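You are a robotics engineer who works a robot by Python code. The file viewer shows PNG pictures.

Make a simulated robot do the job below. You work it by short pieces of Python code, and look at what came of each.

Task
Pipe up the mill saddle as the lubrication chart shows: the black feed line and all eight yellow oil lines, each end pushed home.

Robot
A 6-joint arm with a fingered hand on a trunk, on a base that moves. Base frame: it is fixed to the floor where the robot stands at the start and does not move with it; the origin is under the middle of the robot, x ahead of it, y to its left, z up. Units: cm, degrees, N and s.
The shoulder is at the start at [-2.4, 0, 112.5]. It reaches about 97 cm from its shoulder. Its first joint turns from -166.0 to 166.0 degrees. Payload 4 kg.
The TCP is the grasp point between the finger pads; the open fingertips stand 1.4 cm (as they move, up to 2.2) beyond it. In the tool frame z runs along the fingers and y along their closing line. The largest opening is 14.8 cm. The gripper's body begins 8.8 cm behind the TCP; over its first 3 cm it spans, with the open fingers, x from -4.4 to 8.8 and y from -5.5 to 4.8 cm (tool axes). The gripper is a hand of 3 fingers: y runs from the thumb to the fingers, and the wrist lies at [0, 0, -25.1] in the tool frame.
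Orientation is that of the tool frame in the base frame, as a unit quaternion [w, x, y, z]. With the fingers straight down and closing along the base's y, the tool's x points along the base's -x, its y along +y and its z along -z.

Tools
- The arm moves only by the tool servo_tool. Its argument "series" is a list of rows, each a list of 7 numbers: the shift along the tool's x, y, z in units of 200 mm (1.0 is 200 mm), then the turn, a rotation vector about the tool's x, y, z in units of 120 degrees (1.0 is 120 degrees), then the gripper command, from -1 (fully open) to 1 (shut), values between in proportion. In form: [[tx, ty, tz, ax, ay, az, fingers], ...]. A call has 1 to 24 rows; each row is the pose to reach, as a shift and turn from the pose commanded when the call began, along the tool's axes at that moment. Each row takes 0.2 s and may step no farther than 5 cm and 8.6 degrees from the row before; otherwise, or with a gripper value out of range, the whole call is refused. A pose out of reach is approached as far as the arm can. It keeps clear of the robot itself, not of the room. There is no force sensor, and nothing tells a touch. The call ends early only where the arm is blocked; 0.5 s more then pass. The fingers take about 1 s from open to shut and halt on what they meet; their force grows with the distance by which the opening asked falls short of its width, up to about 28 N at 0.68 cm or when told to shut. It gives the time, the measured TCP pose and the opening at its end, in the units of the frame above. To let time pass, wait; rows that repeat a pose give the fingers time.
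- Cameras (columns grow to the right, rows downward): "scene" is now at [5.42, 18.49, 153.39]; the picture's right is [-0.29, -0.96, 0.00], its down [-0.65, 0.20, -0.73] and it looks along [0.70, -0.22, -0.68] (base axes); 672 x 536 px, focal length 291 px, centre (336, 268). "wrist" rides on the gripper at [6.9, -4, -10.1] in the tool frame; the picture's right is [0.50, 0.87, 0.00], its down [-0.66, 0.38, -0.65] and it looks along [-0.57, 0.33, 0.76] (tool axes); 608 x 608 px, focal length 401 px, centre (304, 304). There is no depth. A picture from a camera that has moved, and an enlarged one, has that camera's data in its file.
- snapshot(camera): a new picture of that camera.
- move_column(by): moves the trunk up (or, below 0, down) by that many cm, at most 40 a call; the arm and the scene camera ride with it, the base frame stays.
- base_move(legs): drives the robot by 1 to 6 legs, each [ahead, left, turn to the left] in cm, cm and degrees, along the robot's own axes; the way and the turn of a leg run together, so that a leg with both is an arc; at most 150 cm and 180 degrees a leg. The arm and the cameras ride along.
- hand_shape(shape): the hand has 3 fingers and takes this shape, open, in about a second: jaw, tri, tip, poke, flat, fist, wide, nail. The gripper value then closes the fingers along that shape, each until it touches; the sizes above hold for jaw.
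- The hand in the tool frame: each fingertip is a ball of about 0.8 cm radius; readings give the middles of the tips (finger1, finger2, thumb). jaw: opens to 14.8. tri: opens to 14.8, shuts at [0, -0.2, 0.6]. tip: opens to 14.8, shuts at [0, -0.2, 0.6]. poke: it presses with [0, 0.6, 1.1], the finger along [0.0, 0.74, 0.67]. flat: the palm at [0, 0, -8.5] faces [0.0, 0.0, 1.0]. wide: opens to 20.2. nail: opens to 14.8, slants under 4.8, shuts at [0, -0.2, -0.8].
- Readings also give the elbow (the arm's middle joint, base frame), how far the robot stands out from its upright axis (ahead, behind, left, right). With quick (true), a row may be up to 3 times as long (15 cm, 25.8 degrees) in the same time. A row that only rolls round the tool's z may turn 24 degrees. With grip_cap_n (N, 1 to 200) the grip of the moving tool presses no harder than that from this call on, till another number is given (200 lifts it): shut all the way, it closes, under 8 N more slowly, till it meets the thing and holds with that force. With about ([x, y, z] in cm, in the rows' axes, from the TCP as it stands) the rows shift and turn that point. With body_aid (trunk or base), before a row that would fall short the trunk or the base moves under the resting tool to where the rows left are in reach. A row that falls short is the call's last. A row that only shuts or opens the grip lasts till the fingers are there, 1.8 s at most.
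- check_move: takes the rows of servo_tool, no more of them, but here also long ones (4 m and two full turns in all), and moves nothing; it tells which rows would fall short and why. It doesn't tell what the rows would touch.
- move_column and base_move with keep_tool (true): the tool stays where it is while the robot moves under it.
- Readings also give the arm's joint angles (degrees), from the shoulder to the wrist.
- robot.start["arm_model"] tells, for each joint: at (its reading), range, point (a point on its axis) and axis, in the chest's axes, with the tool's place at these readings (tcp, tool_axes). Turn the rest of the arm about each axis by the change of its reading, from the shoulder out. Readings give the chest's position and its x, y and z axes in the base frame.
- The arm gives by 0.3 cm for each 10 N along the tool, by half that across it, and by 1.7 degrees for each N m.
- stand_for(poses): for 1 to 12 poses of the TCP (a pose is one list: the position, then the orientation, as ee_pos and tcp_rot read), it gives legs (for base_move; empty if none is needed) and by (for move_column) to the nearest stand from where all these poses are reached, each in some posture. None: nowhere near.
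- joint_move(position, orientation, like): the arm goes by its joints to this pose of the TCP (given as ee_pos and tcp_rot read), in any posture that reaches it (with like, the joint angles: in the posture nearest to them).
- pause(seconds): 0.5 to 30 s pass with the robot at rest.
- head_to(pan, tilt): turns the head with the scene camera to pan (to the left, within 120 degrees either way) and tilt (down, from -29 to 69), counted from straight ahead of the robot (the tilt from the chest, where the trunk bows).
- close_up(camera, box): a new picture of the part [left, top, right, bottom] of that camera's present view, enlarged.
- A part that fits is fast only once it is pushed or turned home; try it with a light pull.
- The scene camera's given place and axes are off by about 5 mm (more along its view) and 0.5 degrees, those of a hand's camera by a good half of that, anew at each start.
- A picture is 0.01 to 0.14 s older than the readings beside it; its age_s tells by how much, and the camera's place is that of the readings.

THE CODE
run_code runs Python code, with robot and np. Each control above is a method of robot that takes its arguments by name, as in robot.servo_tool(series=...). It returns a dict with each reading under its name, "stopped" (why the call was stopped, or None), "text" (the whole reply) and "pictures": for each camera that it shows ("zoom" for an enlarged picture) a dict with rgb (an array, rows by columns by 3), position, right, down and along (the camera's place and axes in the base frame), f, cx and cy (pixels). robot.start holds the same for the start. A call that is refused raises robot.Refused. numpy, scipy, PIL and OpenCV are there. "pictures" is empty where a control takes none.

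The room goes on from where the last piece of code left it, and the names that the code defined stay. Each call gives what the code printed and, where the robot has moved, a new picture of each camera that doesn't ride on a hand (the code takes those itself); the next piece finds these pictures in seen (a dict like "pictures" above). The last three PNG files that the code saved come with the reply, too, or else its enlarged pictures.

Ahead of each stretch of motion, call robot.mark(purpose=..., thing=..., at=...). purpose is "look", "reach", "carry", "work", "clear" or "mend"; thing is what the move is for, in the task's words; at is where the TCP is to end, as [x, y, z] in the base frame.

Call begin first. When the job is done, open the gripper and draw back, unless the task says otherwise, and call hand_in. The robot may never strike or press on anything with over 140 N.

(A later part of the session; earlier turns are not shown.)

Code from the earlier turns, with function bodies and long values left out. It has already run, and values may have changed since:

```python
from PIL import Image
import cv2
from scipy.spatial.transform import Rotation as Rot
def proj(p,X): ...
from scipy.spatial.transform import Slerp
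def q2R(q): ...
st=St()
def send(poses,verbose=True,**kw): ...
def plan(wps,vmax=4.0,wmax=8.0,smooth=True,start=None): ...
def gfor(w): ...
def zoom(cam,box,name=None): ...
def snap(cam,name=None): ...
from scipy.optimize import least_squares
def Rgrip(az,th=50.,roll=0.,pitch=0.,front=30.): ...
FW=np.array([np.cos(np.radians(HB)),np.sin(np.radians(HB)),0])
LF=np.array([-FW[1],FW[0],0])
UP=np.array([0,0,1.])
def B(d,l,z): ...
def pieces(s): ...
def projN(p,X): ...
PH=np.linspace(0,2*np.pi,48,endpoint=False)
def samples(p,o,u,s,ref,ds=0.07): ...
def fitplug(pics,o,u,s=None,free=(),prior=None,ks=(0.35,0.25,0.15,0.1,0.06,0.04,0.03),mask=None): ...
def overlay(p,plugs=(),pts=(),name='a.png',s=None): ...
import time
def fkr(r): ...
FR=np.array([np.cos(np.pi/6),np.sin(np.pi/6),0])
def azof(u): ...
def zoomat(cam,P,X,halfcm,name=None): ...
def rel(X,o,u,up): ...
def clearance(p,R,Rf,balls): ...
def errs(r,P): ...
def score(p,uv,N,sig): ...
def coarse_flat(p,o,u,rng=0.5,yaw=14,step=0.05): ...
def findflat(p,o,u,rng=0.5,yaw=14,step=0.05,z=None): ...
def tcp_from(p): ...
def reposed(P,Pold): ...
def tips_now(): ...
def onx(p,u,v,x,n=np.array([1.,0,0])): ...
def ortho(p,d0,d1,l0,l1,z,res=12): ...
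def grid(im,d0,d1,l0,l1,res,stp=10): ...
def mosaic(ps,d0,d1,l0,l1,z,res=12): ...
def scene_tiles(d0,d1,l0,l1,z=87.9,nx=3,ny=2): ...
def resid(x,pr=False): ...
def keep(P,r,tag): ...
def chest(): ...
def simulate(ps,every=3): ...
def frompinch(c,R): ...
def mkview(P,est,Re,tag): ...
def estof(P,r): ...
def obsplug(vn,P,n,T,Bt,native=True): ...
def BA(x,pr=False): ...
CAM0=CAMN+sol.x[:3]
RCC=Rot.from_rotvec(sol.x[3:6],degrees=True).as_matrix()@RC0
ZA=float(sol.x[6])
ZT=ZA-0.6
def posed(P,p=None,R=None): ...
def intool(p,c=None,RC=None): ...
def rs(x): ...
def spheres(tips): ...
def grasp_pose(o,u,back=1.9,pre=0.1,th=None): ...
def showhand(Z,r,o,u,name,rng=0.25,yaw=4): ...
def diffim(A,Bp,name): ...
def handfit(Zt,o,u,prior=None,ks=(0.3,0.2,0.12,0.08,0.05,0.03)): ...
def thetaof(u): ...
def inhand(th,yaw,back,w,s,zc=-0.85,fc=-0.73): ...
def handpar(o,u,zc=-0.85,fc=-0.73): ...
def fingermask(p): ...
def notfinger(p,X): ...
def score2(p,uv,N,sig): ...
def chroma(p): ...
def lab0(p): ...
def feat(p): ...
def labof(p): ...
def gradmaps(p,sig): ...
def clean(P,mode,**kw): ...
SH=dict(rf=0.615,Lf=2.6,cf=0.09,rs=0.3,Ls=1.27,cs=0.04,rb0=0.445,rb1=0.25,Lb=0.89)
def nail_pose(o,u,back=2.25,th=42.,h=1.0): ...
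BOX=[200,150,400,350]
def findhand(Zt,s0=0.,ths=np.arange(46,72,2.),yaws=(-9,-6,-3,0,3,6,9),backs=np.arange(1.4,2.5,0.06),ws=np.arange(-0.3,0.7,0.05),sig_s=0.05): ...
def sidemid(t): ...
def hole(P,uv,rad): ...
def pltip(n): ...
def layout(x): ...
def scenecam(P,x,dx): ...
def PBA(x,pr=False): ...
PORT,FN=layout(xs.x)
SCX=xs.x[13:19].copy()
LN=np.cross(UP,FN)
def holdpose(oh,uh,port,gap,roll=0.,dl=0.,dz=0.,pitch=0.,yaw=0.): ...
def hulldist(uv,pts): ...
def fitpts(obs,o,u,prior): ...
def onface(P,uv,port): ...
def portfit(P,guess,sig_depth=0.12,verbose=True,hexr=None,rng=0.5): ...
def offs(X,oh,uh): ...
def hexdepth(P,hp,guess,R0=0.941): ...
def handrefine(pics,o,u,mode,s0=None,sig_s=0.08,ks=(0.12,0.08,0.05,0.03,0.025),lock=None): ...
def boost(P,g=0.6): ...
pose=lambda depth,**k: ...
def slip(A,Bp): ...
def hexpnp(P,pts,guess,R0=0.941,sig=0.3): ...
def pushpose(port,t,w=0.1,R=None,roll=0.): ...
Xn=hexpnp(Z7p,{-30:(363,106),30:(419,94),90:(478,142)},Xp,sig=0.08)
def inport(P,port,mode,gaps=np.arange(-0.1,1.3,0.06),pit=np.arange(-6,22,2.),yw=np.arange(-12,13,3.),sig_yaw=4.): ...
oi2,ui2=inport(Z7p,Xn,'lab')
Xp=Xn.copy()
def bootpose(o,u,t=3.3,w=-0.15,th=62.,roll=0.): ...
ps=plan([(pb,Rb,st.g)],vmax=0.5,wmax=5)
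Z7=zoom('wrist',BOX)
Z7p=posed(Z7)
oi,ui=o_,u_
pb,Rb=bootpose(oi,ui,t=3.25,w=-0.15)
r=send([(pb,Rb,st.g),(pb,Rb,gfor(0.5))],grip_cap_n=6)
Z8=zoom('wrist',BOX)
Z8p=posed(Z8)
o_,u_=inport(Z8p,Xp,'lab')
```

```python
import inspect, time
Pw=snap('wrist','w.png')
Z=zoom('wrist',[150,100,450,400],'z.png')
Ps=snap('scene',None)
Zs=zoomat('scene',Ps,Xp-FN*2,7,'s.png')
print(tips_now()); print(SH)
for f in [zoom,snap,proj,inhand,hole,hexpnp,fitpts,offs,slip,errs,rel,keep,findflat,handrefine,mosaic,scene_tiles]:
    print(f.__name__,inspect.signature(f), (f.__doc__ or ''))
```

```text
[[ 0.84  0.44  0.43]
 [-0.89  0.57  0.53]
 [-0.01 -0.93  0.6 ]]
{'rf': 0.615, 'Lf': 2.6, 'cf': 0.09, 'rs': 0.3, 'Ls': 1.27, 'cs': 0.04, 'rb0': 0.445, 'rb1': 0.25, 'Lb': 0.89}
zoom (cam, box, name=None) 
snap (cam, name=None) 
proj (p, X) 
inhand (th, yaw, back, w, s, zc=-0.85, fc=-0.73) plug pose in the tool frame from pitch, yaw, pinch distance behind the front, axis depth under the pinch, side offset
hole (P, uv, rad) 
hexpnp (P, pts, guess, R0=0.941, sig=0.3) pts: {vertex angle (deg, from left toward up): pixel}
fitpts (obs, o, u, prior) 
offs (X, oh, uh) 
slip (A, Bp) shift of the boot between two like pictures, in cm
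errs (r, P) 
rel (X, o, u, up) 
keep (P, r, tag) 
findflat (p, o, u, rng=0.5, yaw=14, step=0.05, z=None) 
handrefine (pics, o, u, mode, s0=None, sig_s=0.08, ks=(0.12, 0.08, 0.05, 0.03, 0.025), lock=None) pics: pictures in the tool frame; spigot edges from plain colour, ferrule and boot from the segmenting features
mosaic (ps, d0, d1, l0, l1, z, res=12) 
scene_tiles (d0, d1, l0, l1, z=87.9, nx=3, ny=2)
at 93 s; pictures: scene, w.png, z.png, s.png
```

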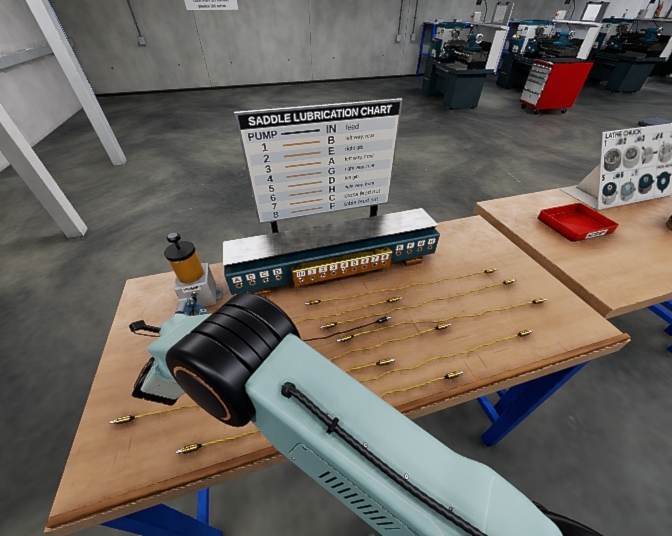

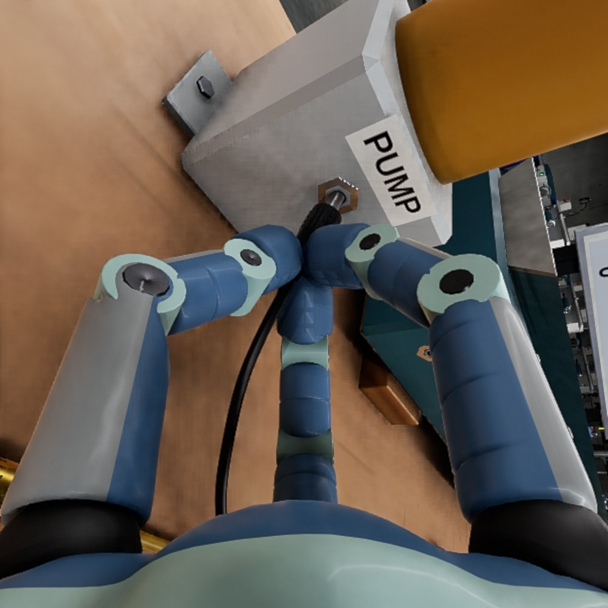

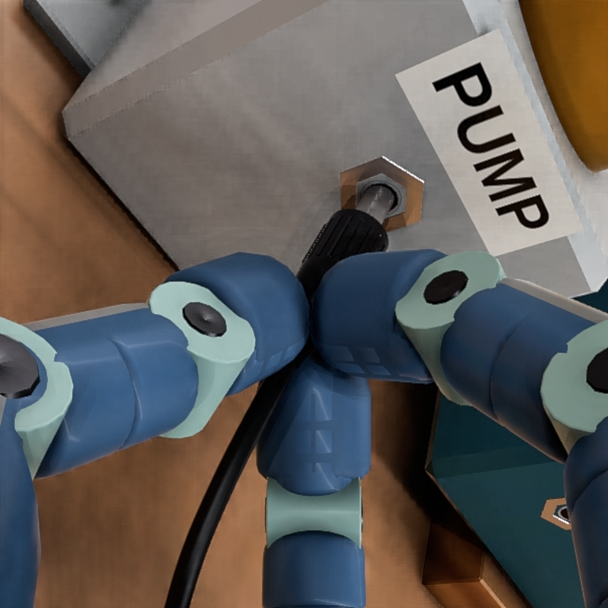

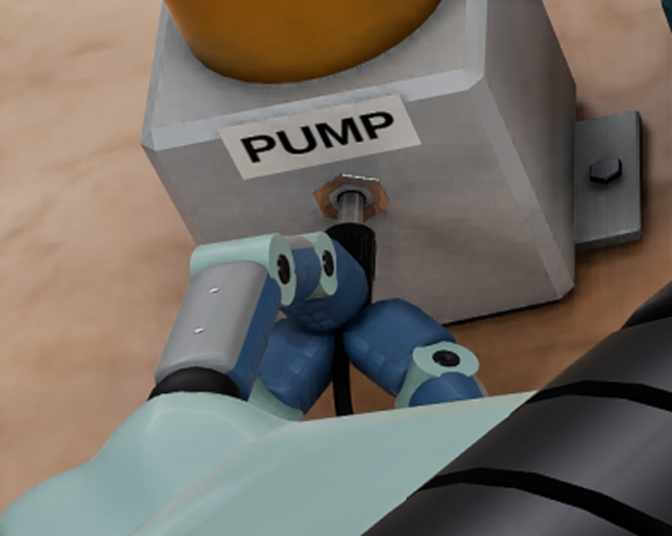

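```python
Z=posed(zoom('wrist',[270,160,380,270],None))
Zs=zoomat('scene',Ps,Xp-FN*2,4,None)
Zs2=scenecam(Zs,SCX,0)
tw=st.p+st.R.apply(tips_now())
a=overlay(Z,[(oi,ui)],[Xp],None);b=overlay(Zs2,[(oi,ui)],[Xp]+list(tw),None)
Image.fromarray(a).save('a.png');Image.fromarray(b).save('b.png')
print([rel(t,oi,ui,UP) for t in tw])
```

```text
[array([[-2.65,  0.04,  1.3 ]]), array([[-3.23, -0.94, -0.01]]), array([[-3.17,  0.8 , -0.02]])]
at 93 s; pictures: scene, a.png, b.png
```

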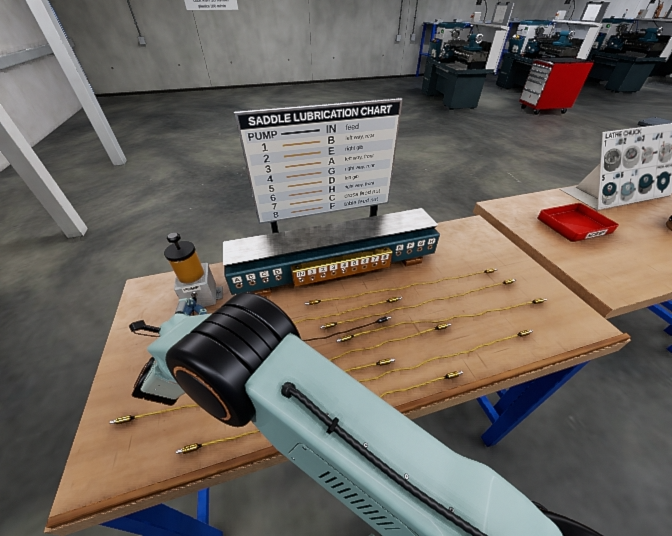

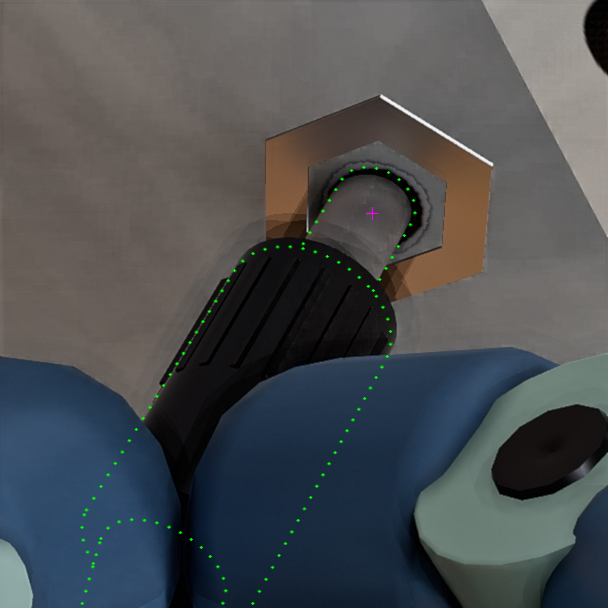

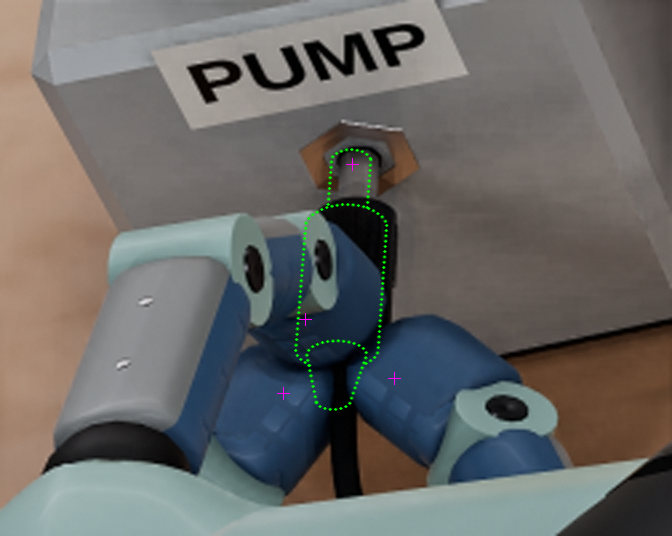

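```python
ax=np.cross(ui,FN);Q=Rot.from_rotvec(ax/np.linalg.norm(ax)*np.arcsin(np.linalg.norm(ax)))
print(np.degrees(Q.magnitude()))
p1=Xp+Q.apply(st.p-Xp);R1=Q*st.R
o1=Xp+Q.apply(oi-Xp)
robot.mark(purpose='work',thing='black feed line end in PUMP port',at=p1.tolist())
r=send(plan([(p1+FN*0.05,R1,st.g)],vmax=0.4,wmax=3))
def both(plugs=(),box=[270,160,380,270],X=None,half=4):
    X=Xp if X is None else X
    Z=posed(zoom('wrist',box,None));Ps=snap('scene',None)
    Zs=scenecam(zoomat('scene',Ps,X-FN*2,half,None),SCX,0)
    a=overlay(Z,plugs,[X],None);b=overlay(Zs,plugs,[X],None)
    b=cv2.resize(b,(int(b.shape[1]*608/b.shape[0]),608))
    Image.fromarray(np.hstack([a,b])).save('a.png');return Z,Zs
Z,Zs=both([(o1,FN)]);print(tips_now())
```

```text
11.677327934125367
t 95.0 pos [85.88, 33.68, 94.53] w 0.62 tips [[0.73, 0.36, 0.4], [-0.8, 0.49, 0.52], [0.0, -0.93, 0.54]] j [-42.5, 51.9, 0.0, 80.8, 71.7, -42.2, 11.8] stop None
  err [ 0.12 -0.    0.11] [ 0.2  -0.03  0.15]
[[ 0.75  0.43  0.38]
 [-0.8   0.52  0.51]
 [ 0.01 -0.87  0.5 ]]
at 95 s; pictures: scene, a.png
```

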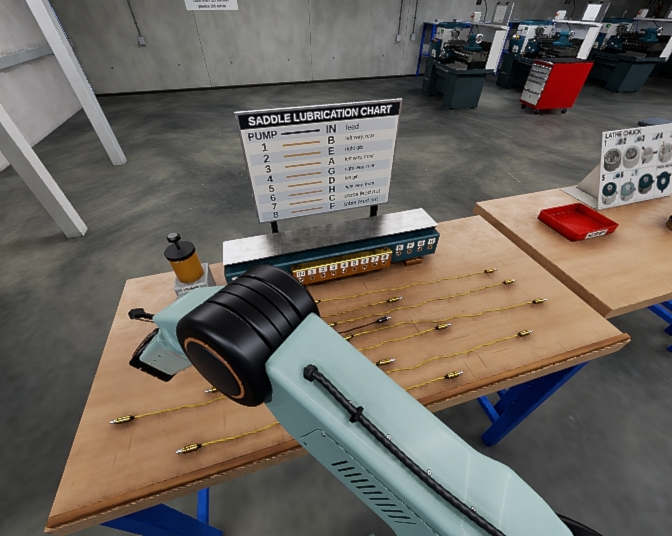

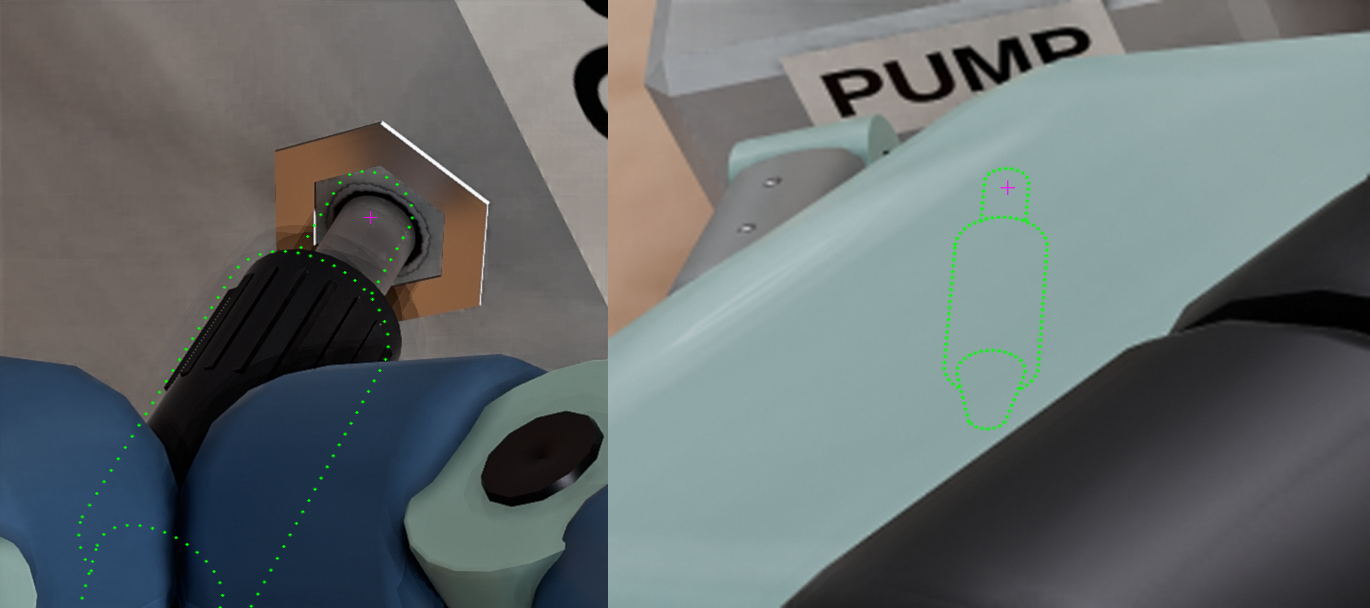

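```python
robot.mark(purpose='work',thing='black feed line end in PUMP port',at=(st.p+FN*1.2).tolist())
Zp=Z
p2=st.p.copy()
r=send([(p2+FN*0.2,st.R,st.g),(p2+FN*0.4,st.R,st.g)])
def one(plugs=(),pts=(),box=[270,160,380,270],prev=None):
    Z=posed(zoom('wrist',box,None))
    a=overlay(Z,plugs,pts,None)
    if prev is not None: a=np.hstack([np.asarray(prev['rgb']).astype(np.uint8),a])
    Image.fromarray(a).save('a.png');return Z
Z=one([],[Xp],prev=Zp);print(tips_now())
```

```text
t 95.9 pos [86.02, 33.6, 94.46] w 0.64 tips [[0.73, 0.36, 0.4], [-0.81, 0.38, 0.51], [0.0, -0.93, 0.54]] j [-42.3, 52.1, 0.0, 80.2, 71.9, -41.9, 11.3] stop None
  err [-0.14 -0.03  0.04] [ 0.2  -0.03  0.15]
[[ 0.73  0.47  0.39]
 [-0.78  0.48  0.51]
 [-0.01 -0.82  0.51]]
at 96 s; pictures: scene, a.png
```

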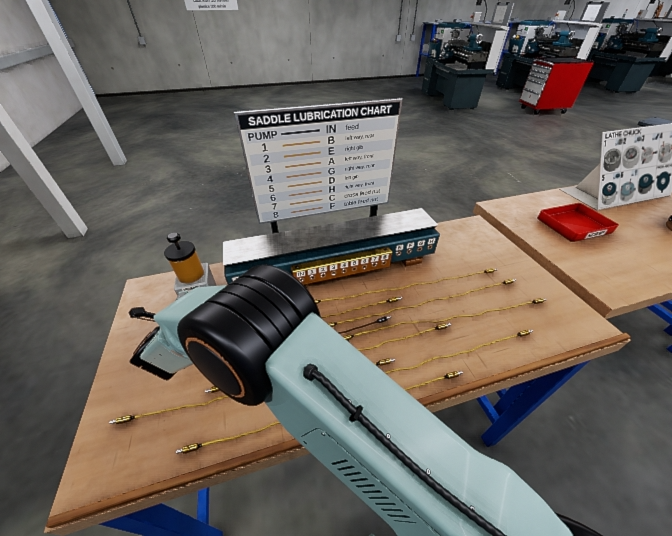

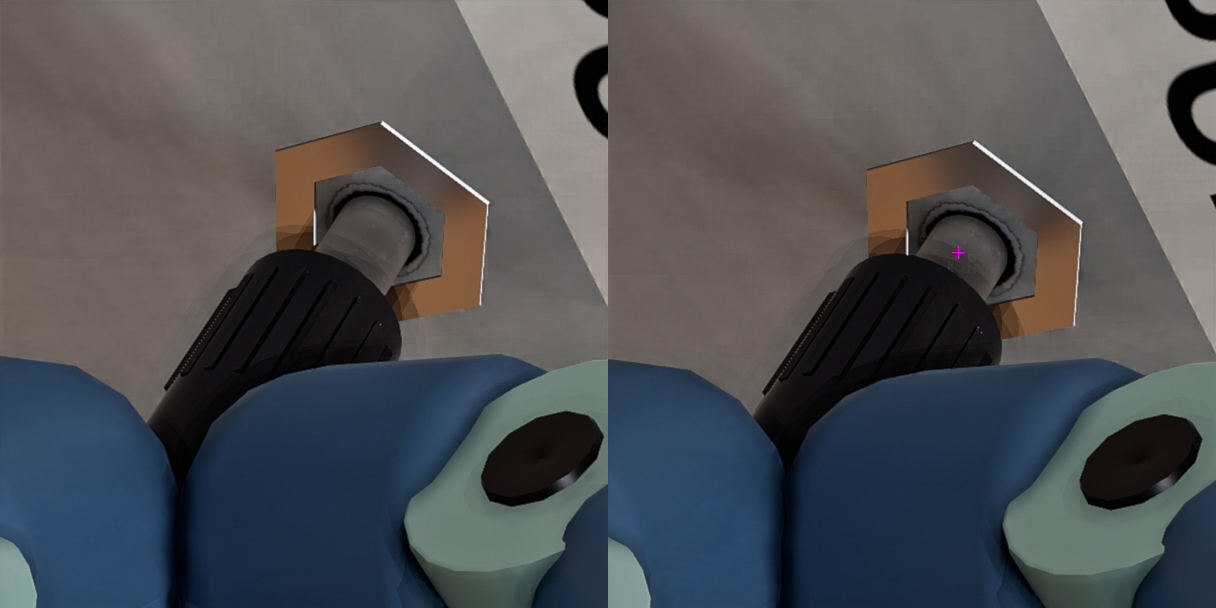

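```python
Zp=Z
r=send([(p2+FN*0.65,st.R,st.g),(p2+FN*0.9,st.R,st.g)])
Z=one([],[Xp],prev=Zp);print(tips_now())
```

```text
t 96.9 pos [86.55, 33.64, 94.56] w 0.75 tips [[0.61, 0.4, 0.34], [-0.91, 0.45, 0.34], [0.0, -0.93, 0.54]] j [-42.1, 52.4, 0.0, 79.3, 72.5, -41.5, 10.4] stop None
  err [-0.11  0.07  0.14] [ 0.25 -0.05  0.06]
[[ 0.59  0.45  0.36]
 [-0.84  0.5   0.43]
 [ 0.02 -0.88  0.51]]
at 97 s; pictures: scene, a.png
```

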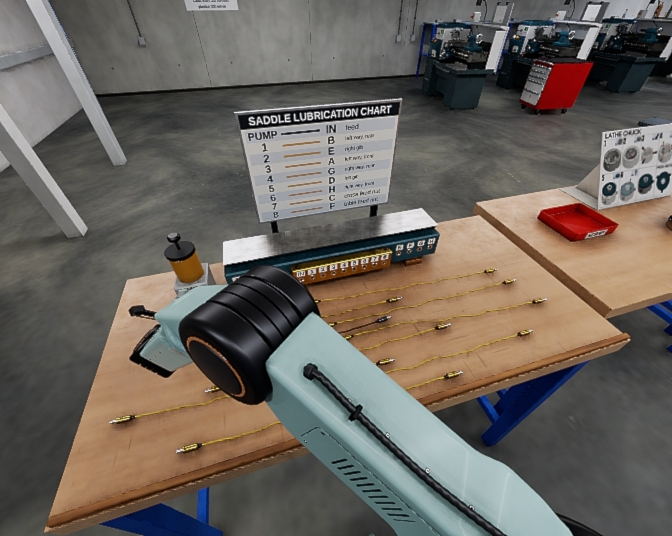

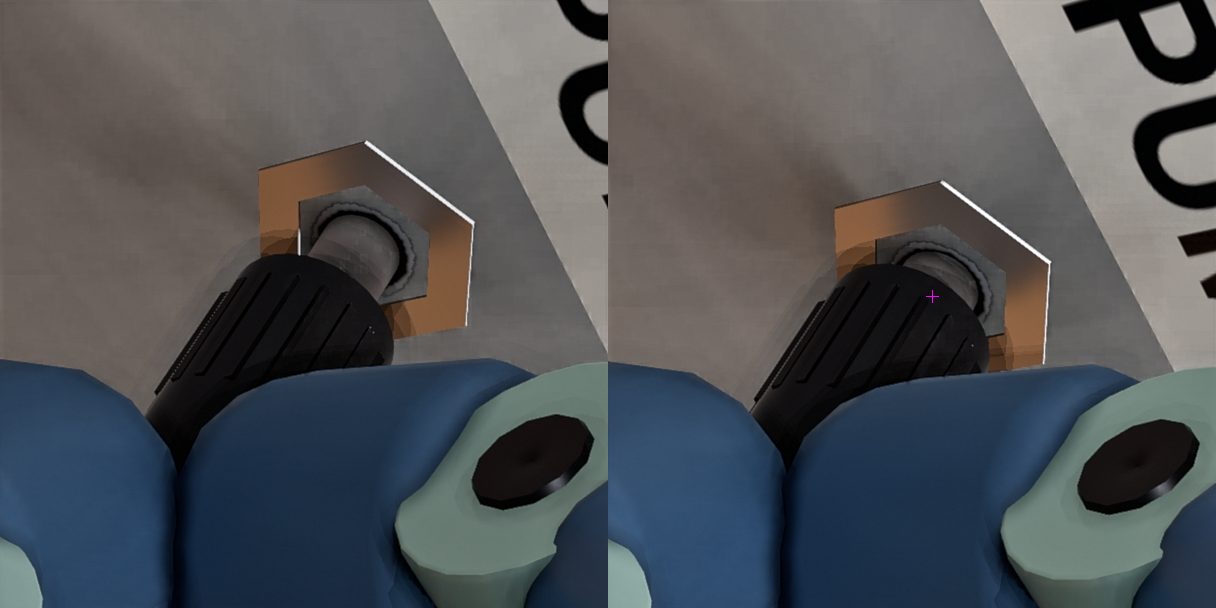

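```python
Zp=Z
r=send([(p2+FN*1.15,st.R,st.g),(p2+FN*1.4,st.R,st.g)])
Z=one([],[Xp],prev=Zp);print(tips_now())
```

```text
t 97.6 pos [86.61, 33.6, 94.59] w 0.76 tips [[0.63, 0.26, 0.29], [-0.98, 0.31, 0.43], [0.0, -0.93, 0.54]] j [-41.9, 52.5, 0.0, 78.8, 72.8, -41.2, 9.8] stop None
  err [-0.54  0.09  0.17] [0.18 0.07 0.13]
[[ 0.62  0.39  0.35]
 [-0.84  0.31  0.46]
 [ 0.   -0.85  0.51]]
at 98 s; pictures: scene, a.png
```

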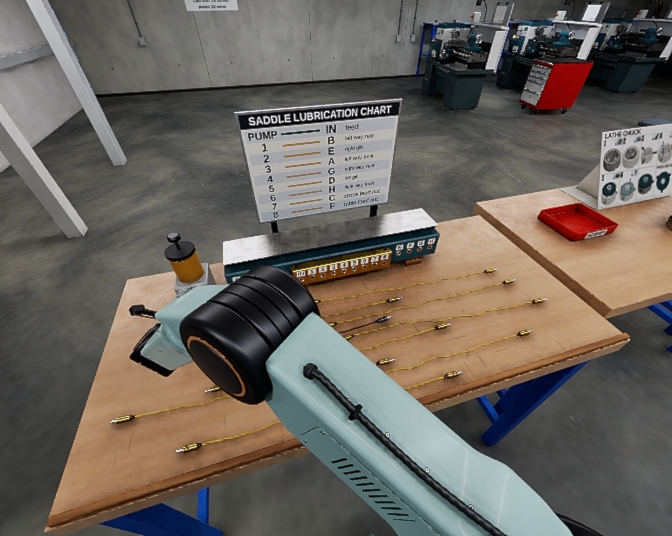

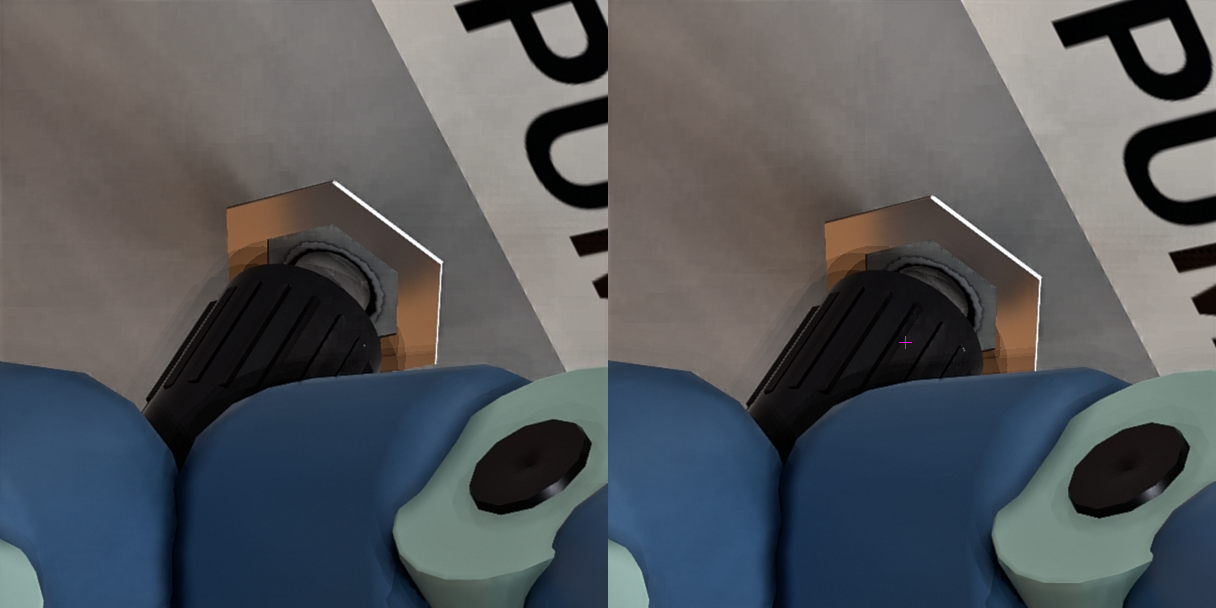

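```python
Zp=Z
r=send([(p2+FN*1.6,st.R,st.g),(p2+FN*1.8,st.R,st.g)])
Z=one([],[],prev=Zp);print(tips_now())
```

```text
t 98.2 pos [87.04, 33.56, 94.64] w 0.77 tips [[0.65, 0.3, 0.44], [-0.98, 0.31, 0.43], [0.0, -0.93, 0.54]] j [-41.6, 53.0, 0.0, 77.9, 73.1, -40.8, 9.3] stop None
  err [-0.51  0.1   0.22] [0.35 0.12 0.07]
[[ 0.69  0.36  0.44]
 [-0.86  0.36  0.47]
 [ 0.03 -0.89  0.51]]
at 98 s; pictures: scene, a.png
```

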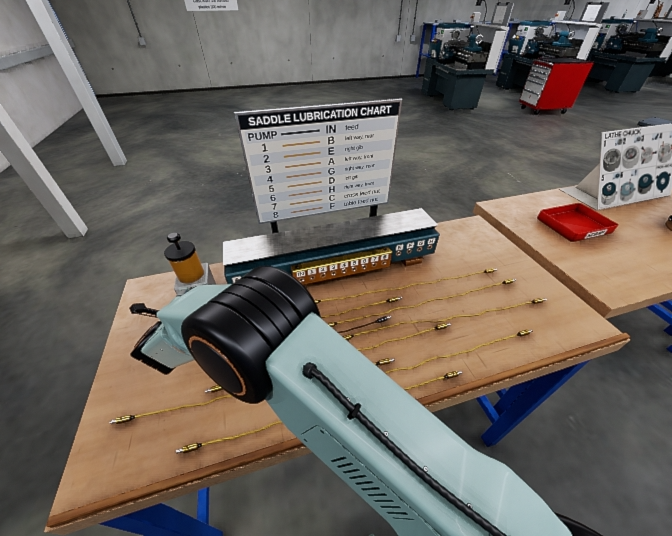

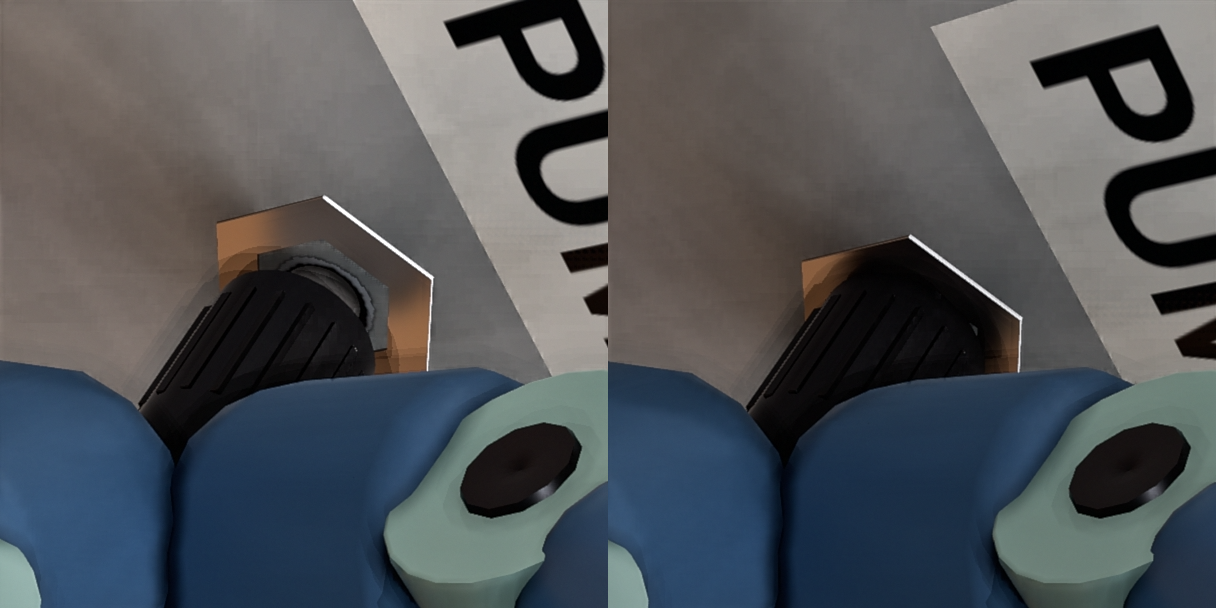

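```python
pe=np.array(r['ee_pos']);Re=q2R(r['tcp_rot'])
tn=np.mean([tips_now() for _ in range(1)],0)
print(rel(pe+Re.apply(np.array([[0.65,0.33,0.42],[-0.9,0.34,0.45],[0.01,-0.9,0.52]])),Xp,FN,UP))
ZH=Z;Zp=Z
robot.mark(purpose='work',thing='black feed line end in PUMP port (light pull)',at=(p2+FN*0.7).tolist())
r=send([(p2+FN*1.3,st.R,st.g),(p2+FN*0.95,st.R,st.g),(p2+FN*0.7,st.R,st.g)])
Z=one([],[],prev=Zp);print(tips_now())
```

```text
[[-2.55  0.11  1.34]
 [-3.15 -0.68  0.14]
 [-3.02  0.85  0.26]]
t 99.2 pos [86.76, 33.37, 94.4] w 0.55 tips [[0.75, 0.37, 0.4], [-0.73, 0.38, 0.49], [-0.03, -0.84, 0.54]] j [-41.8, 52.5, 0.0, 79.3, 71.9, -41.5, 10.9] stop None
  err [ 0.3  -0.23 -0.02] [ 0.21 -0.24 -0.06]
[[ 0.75  0.44  0.39]
 [-0.76  0.45  0.5 ]
 [ 0.04 -0.72  0.47]]
at 99 s; pictures: scene, a.png
```

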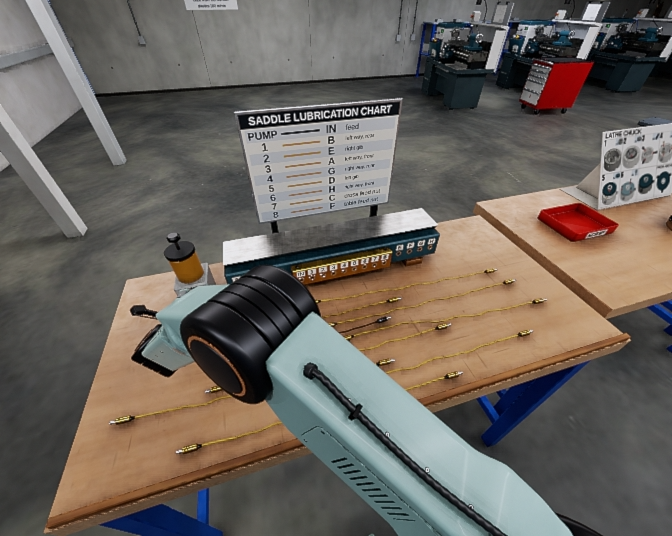

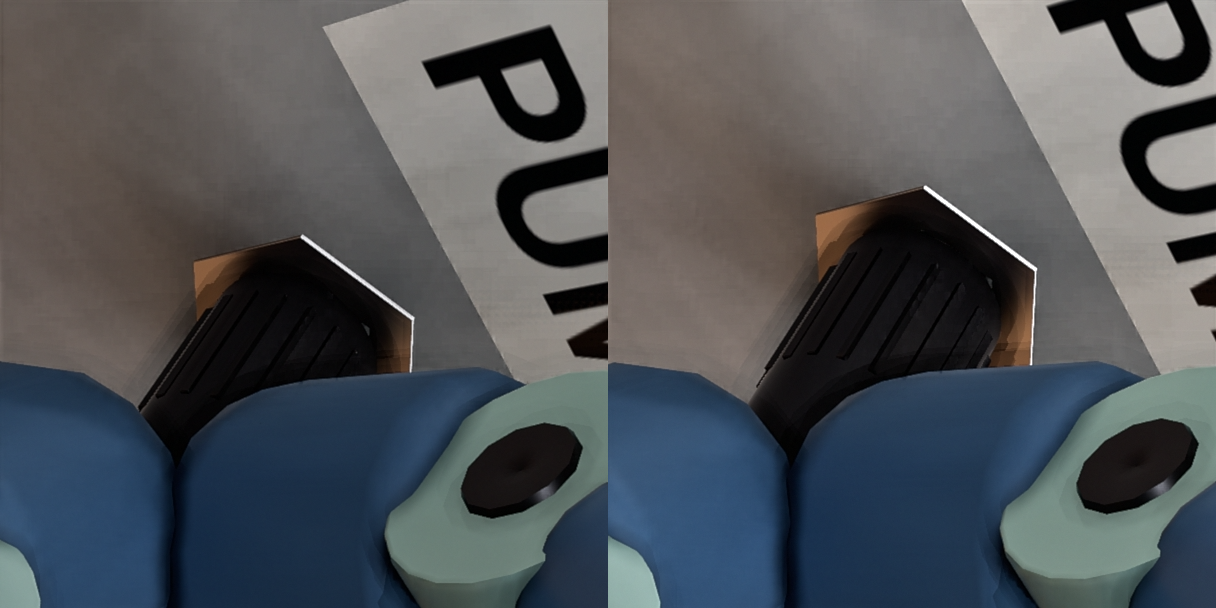

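```python
ps=scene_tiles(44,86,-62,25)
m=mosaic(ps,44,86,-62,25,ZT+0.3)
Image.fromarray(np.asarray(m).astype(np.uint8)).save('m.png')
```

```text
at 99 s; pictures: m.png
```

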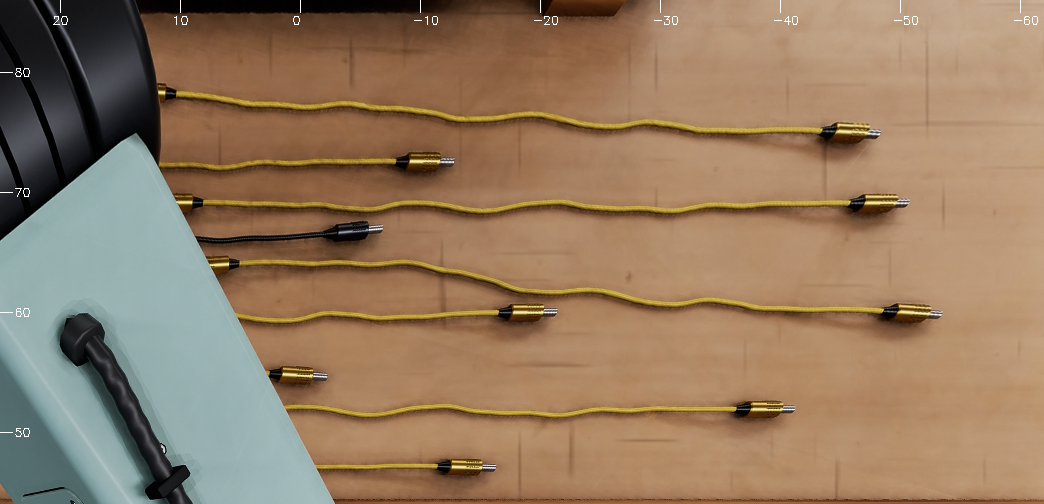

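```python
Pt=intool(Pw) if False else dict(Pw);Pt['position']=CAM0;Pt['right'],Pt['down'],Pt['along']=RCC.T
def fpt(az,r,h,b):
    a=np.radians(az);e=np.array([np.cos(a),np.sin(a),0]);n=np.array([-np.sin(a),np.cos(a),0]);return e*r+n*b+np.array([0,0,0.58-h])
def fitk(d1,dth,c2,wd,x0):
    def res(x):
        r,h,b=x
        return np.r_[proj(Pt,fpt(30,r,h,-b))-np.array(d1),proj(Pt,fpt(270,r,h,b))-np.array(dth),(np.array(proj(Pt,fpt(150,r,h,0)))[1]-c2)*0.3,abs(proj(Pt,fpt(150,r,h,b))[0]-proj(Pt,fpt(150,r,h,-b))[0])-wd]
    s=least_squares(res,x0);print(np.round(s.x,2),np.round(s.fun,1))
fitk((370,241),(250,258),355,48,[2.5,1.5,.8])
fitk((457,279),(147,279),455,56,[3.5,4,.9])
Zk=zoom('wrist',[90,190,520,520],'k.png')
```

```text
[2.43 1.73 0.85] [-6.   8.4 -6.1 -8.3 -0.1  0. ]
[4.34 4.44 0.93] [ 2.2 -0.4  2.1  0.4 -0.2  0. ]
at 99 s; pictures: k.png
```

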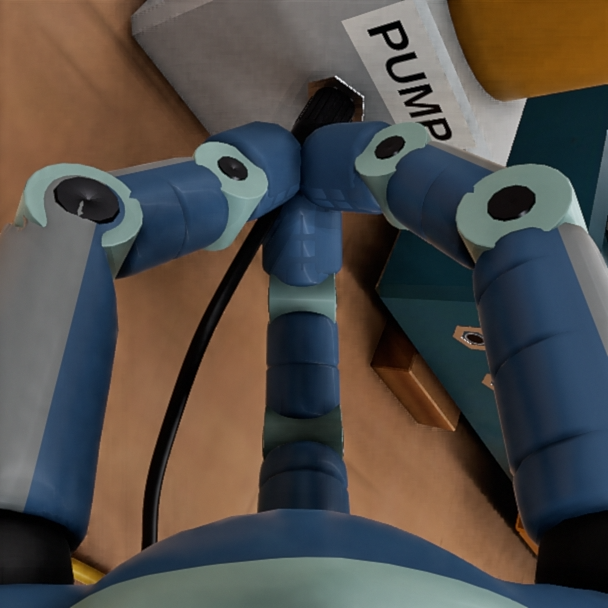

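```python
def dl(X): X=np.array(X);return np.array([X@FW,X@LF,X[2]])
def patch(d,l,h=6,z=None,res=50,name='m.png',cal=True):
    z=z or ZT+0.4
    Ps=snap('scene');Zs=zoomat('scene',Ps,B(d,l,z),h*1.35,None)
    if cal: Zs=scenecam(Zs,SCX,0)
    m=mosaic([Zs],d-h,d+h,l-h*1.3,l+h*1.3,z,res)
    if name: Image.fromarray(np.asarray(m).astype(np.uint8)).save(name)
    return Zs
Zs=patch(66,-3);print(SCX)
```

```text
[ 0.01  0.22  0.42 -0.06 -0.22 -0.01]
at 99 s; pictures: m.png
```

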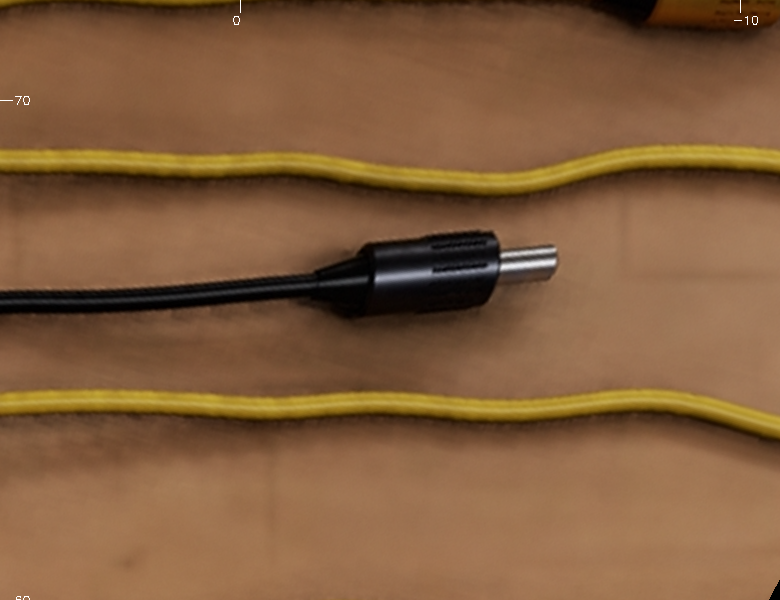

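```python
TH=46.
def frommos(d,l,yawdeg,side):
    u=Rot.from_euler('z',yawdeg,degrees=True).apply(LF*side);return B(d,l,ZA),u
o,u=frommos(66.5,-5.14,5.5,-1)
o,u,inf=findflat(clean(Zs,'lab'),o,u,rng=0.3,yaw=6);print(dl(o),azof(u),inf)
pg,Rg=grasp_pose(o,u,back=2.0,pre=0.17)
G2=gfor(2.0);GO=gfor(2.4)
p0=st.p.copy();R0=st.R
mid=Slerp([0,1],Rot.concatenate([R0,Rg]))
wps=[(p0-FN*1.2+UP*2.2,R0,GO),(p0-FN*5+UP*6-LN*2,mid(0.12),GO),(pg+UP*7+LF*3,Rg,G2),(pg+UP*1.3,Rg,G2)]
ps=plan(wps,vmax=4.0,wmax=8.0,start=(p0,R0,GO));simulate(ps,4)
```

```text
[66.5  -4.88 88.65] -91.94865730858591 {'n': 181, 'good': 91, 'rms': 0.007309824729151043, 'score': 0.615}
0 [-43.  50.  82.  73. -42.  10.] 0.0 
4 [-44.  40.  92.  95. -56.  12.] 0.0 
8 [-36.  35. 100. 109. -62.  18.] 0.0 
12 [-21.  33. 102. 121. -63.  19.] 0.0 
16 [-12.  38. 103. 120. -58.  23.] 0.0 
rows 17 max joint step 8.3
at 99 s; pictures: none, as the robot has not moved
```

```python
robot.mark(purpose='clear',thing='black feed line end in PUMP port',at=(p0-FN*1.2+UP*2.2).tolist())
r=send([(p0,R0,GO)],verbose=False,grip_cap_n=200)
robot.mark(purpose='reach',thing='black feed line, free end',at=(pg+UP*1.3).tolist())
r=send(ps)
Z=posed(zoom('wrist',BOX,None))
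o2,u2,inf=findflat(clean(Z,'lab'),o,u);print(dl(o2),azof(u2),inf)
overlay(Z,[(o2,u2)],name='a.png');Pw=snap('wrist','w.png')
```

```text
t 103.9 pos [65.26, -11.65, 90.82] w 2.07 tips [[1.59, 0.87, 0.6], [-1.67, 0.94, 0.6], [0.01, -1.71, 0.64]] j [-12.2, 38.3, 0.0, 103.3, 120.2, -58.0, 23.3] stop None
  err [-0.12 -0.1  -0.13] [-0.09  0.01 -0.32]
[66.45 -4.66 88.64] -91.95985978511686 {'n': 184, 'good': 92, 'rms': 0.006916299487567203, 'score': 0.371}
at 104 s; pictures: scene, a.png, w.png
```

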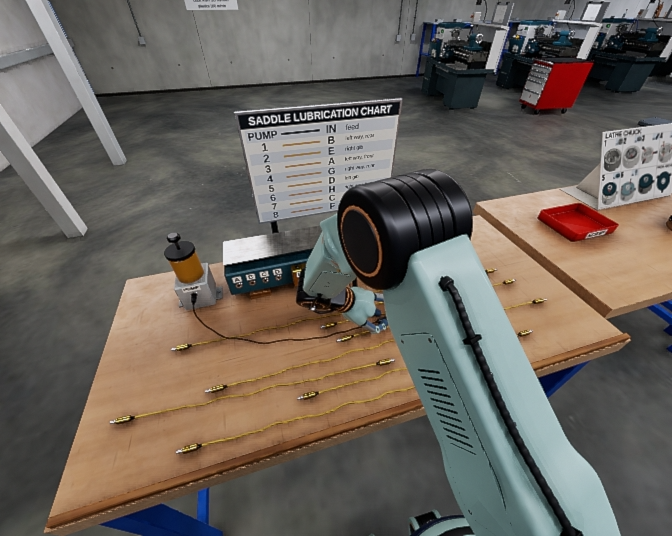

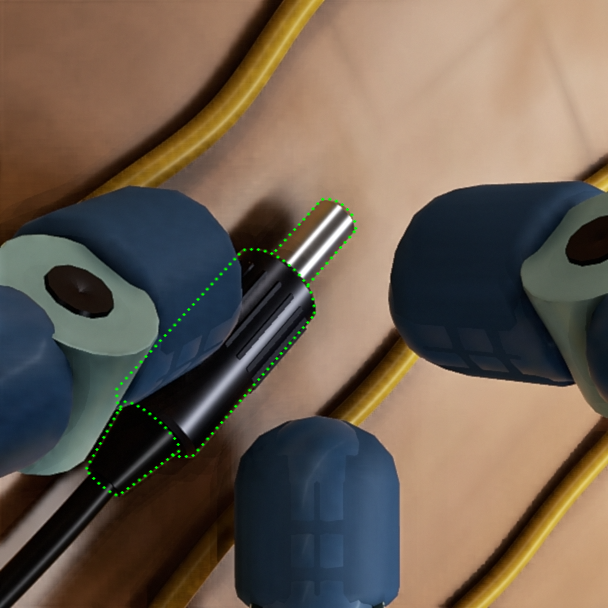

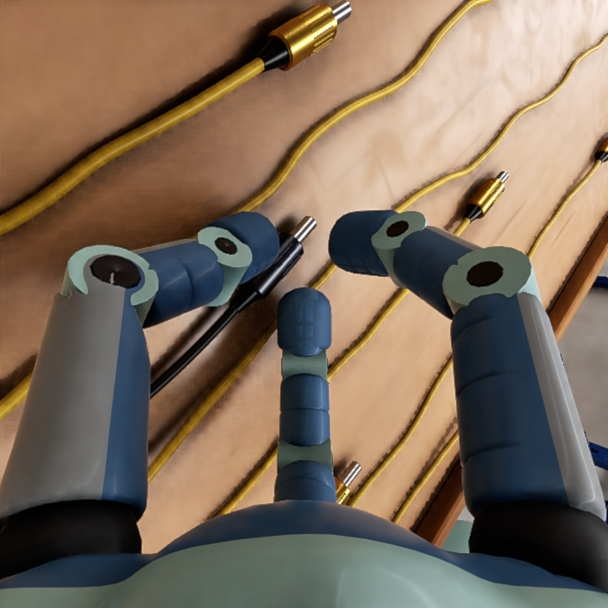

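```python
o,u=o2,u2
pg,Rg=grasp_pose(o,u,back=2.0,pre=0.17)
robot.mark(purpose='reach',thing='black feed line, free end (part the hoses beside it)',at=(pg+UP*0.6).tolist())
GW=gfor(4.0);G22=gfor(2.2)
r=send([(pg+UP*0.65,Rg,G2),(pg+UP*0.6,Rg,GW),(pg+UP*0.6,Rg,GW),(pg+UP*0.6,Rg,G22)])
Z=posed(zoom('wrist',BOX,None))
o2,u2,inf=findflat(clean(Z,'lab'),o,u);print(dl(o2),azof(u2),inf)
overlay(Z,[(o2,u2)],name='a.png');Pw=snap('wrist','w.png')
def wmos(P,o,h=4.5,z=None,name='m.png'):
    c=dl(o);m=mosaic([P],c[0]-h,c[0]+h,c[1]-h*1.3,c[1]+h*1.3,z or ZT+0.23,60);Image.fromarray(np.asarray(m).astype(np.uint8)).save(name)
wmos(posed(Pw),o2-u2*2)
```

```text
t 106.2 pos [65.37, -11.51, 90.25] w 2.28 tips [[1.52, 0.79, 0.47], [-1.55, 0.97, 0.57], [-0.03, -1.91, 0.48]] j [-12.5, 39.0, 0.0, 103.2, 120.0, -57.8, 24.0] stop None
  err [ 0.01 -0.19  0.  ] [ 0.   -0.04 -0.29]
[66.73 -4.55 88.65] -89.81789463095267 {'n': 185, 'good': 44, 'rms': 0.007919977425273181, 'score': 0.282}
at 106 s; pictures: scene, a.png, w.png, m.png
```

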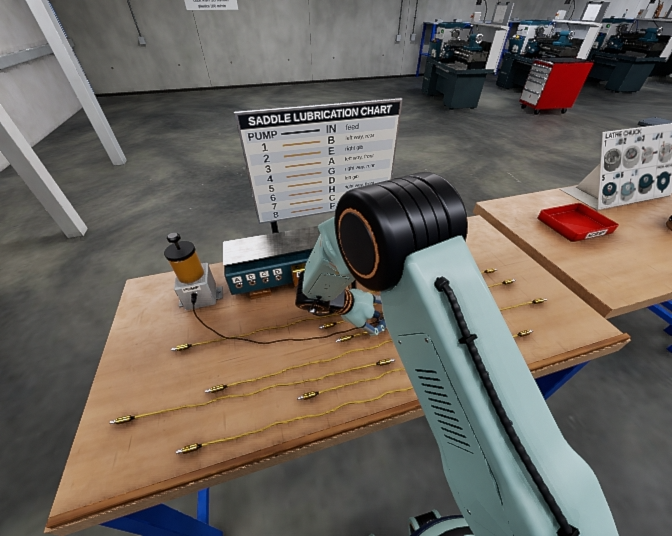

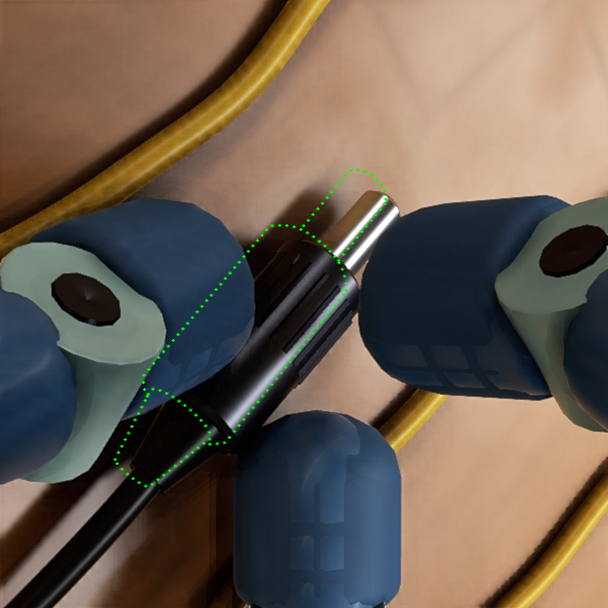

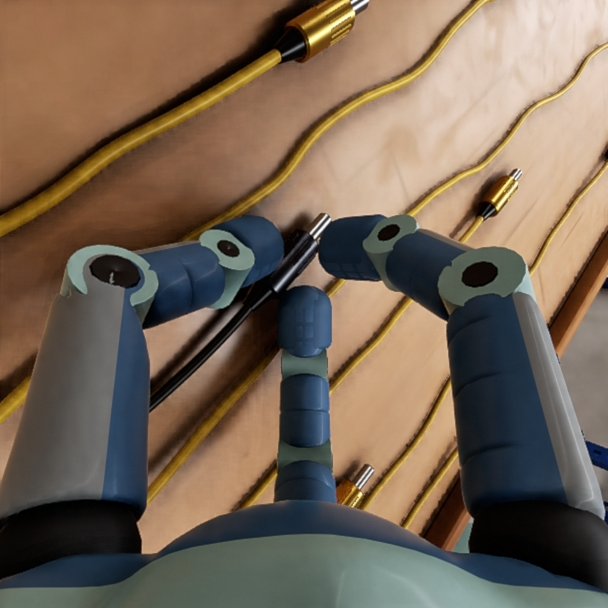

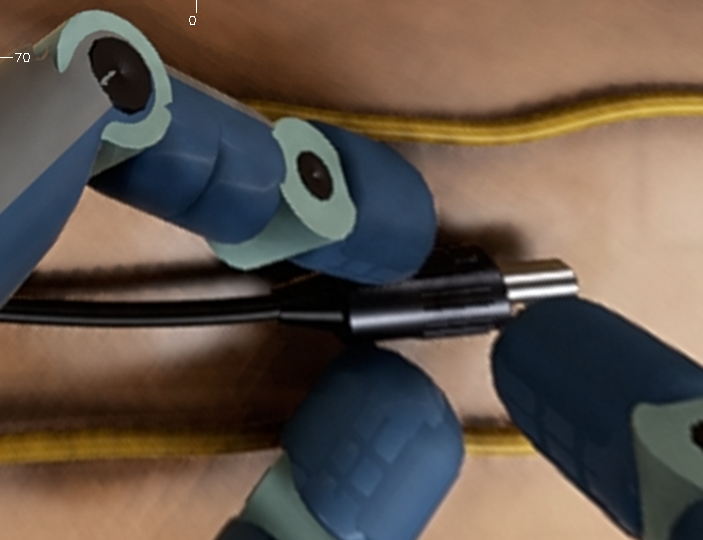

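```python
pg,Rg=grasp_pose(o,u,back=2.0,pre=0.17);pg=pg+FW*0.17
GP=gfor(1.05)
robot.mark(purpose='reach',thing='black feed line, free end',at=pg.tolist())
r=send([(pg+UP*0.25,Rg,G22),(pg,Rg,G22),(pg,Rg,GP)],grip_cap_n=12)
Z=posed(zoom('wrist',BOX,None))
overlay(Z,[(o+FW*0.17,u)],name='a.png');Pw=snap('wrist','w.png');print(tips_now())
```

```text
t 107.5 pos [65.56, -11.48, 89.59] w 1.17 tips [[0.56, 0.46, 0.34], [-1.09, 0.78, 0.39], [-0.06, -1.22, 0.5]] j [-12.5, 39.9, 0.0, 102.6, 119.7, -57.6, 24.4] stop None
  err [ 0.03 -0.14 -0.06] [-0.07 -0.1  -0.16]
[[ 0.49  0.29  0.37]
 [-0.85  0.81  0.45]
 [-0.09 -1.17  0.53]]
at 108 s; pictures: scene, a.png, w.png
```

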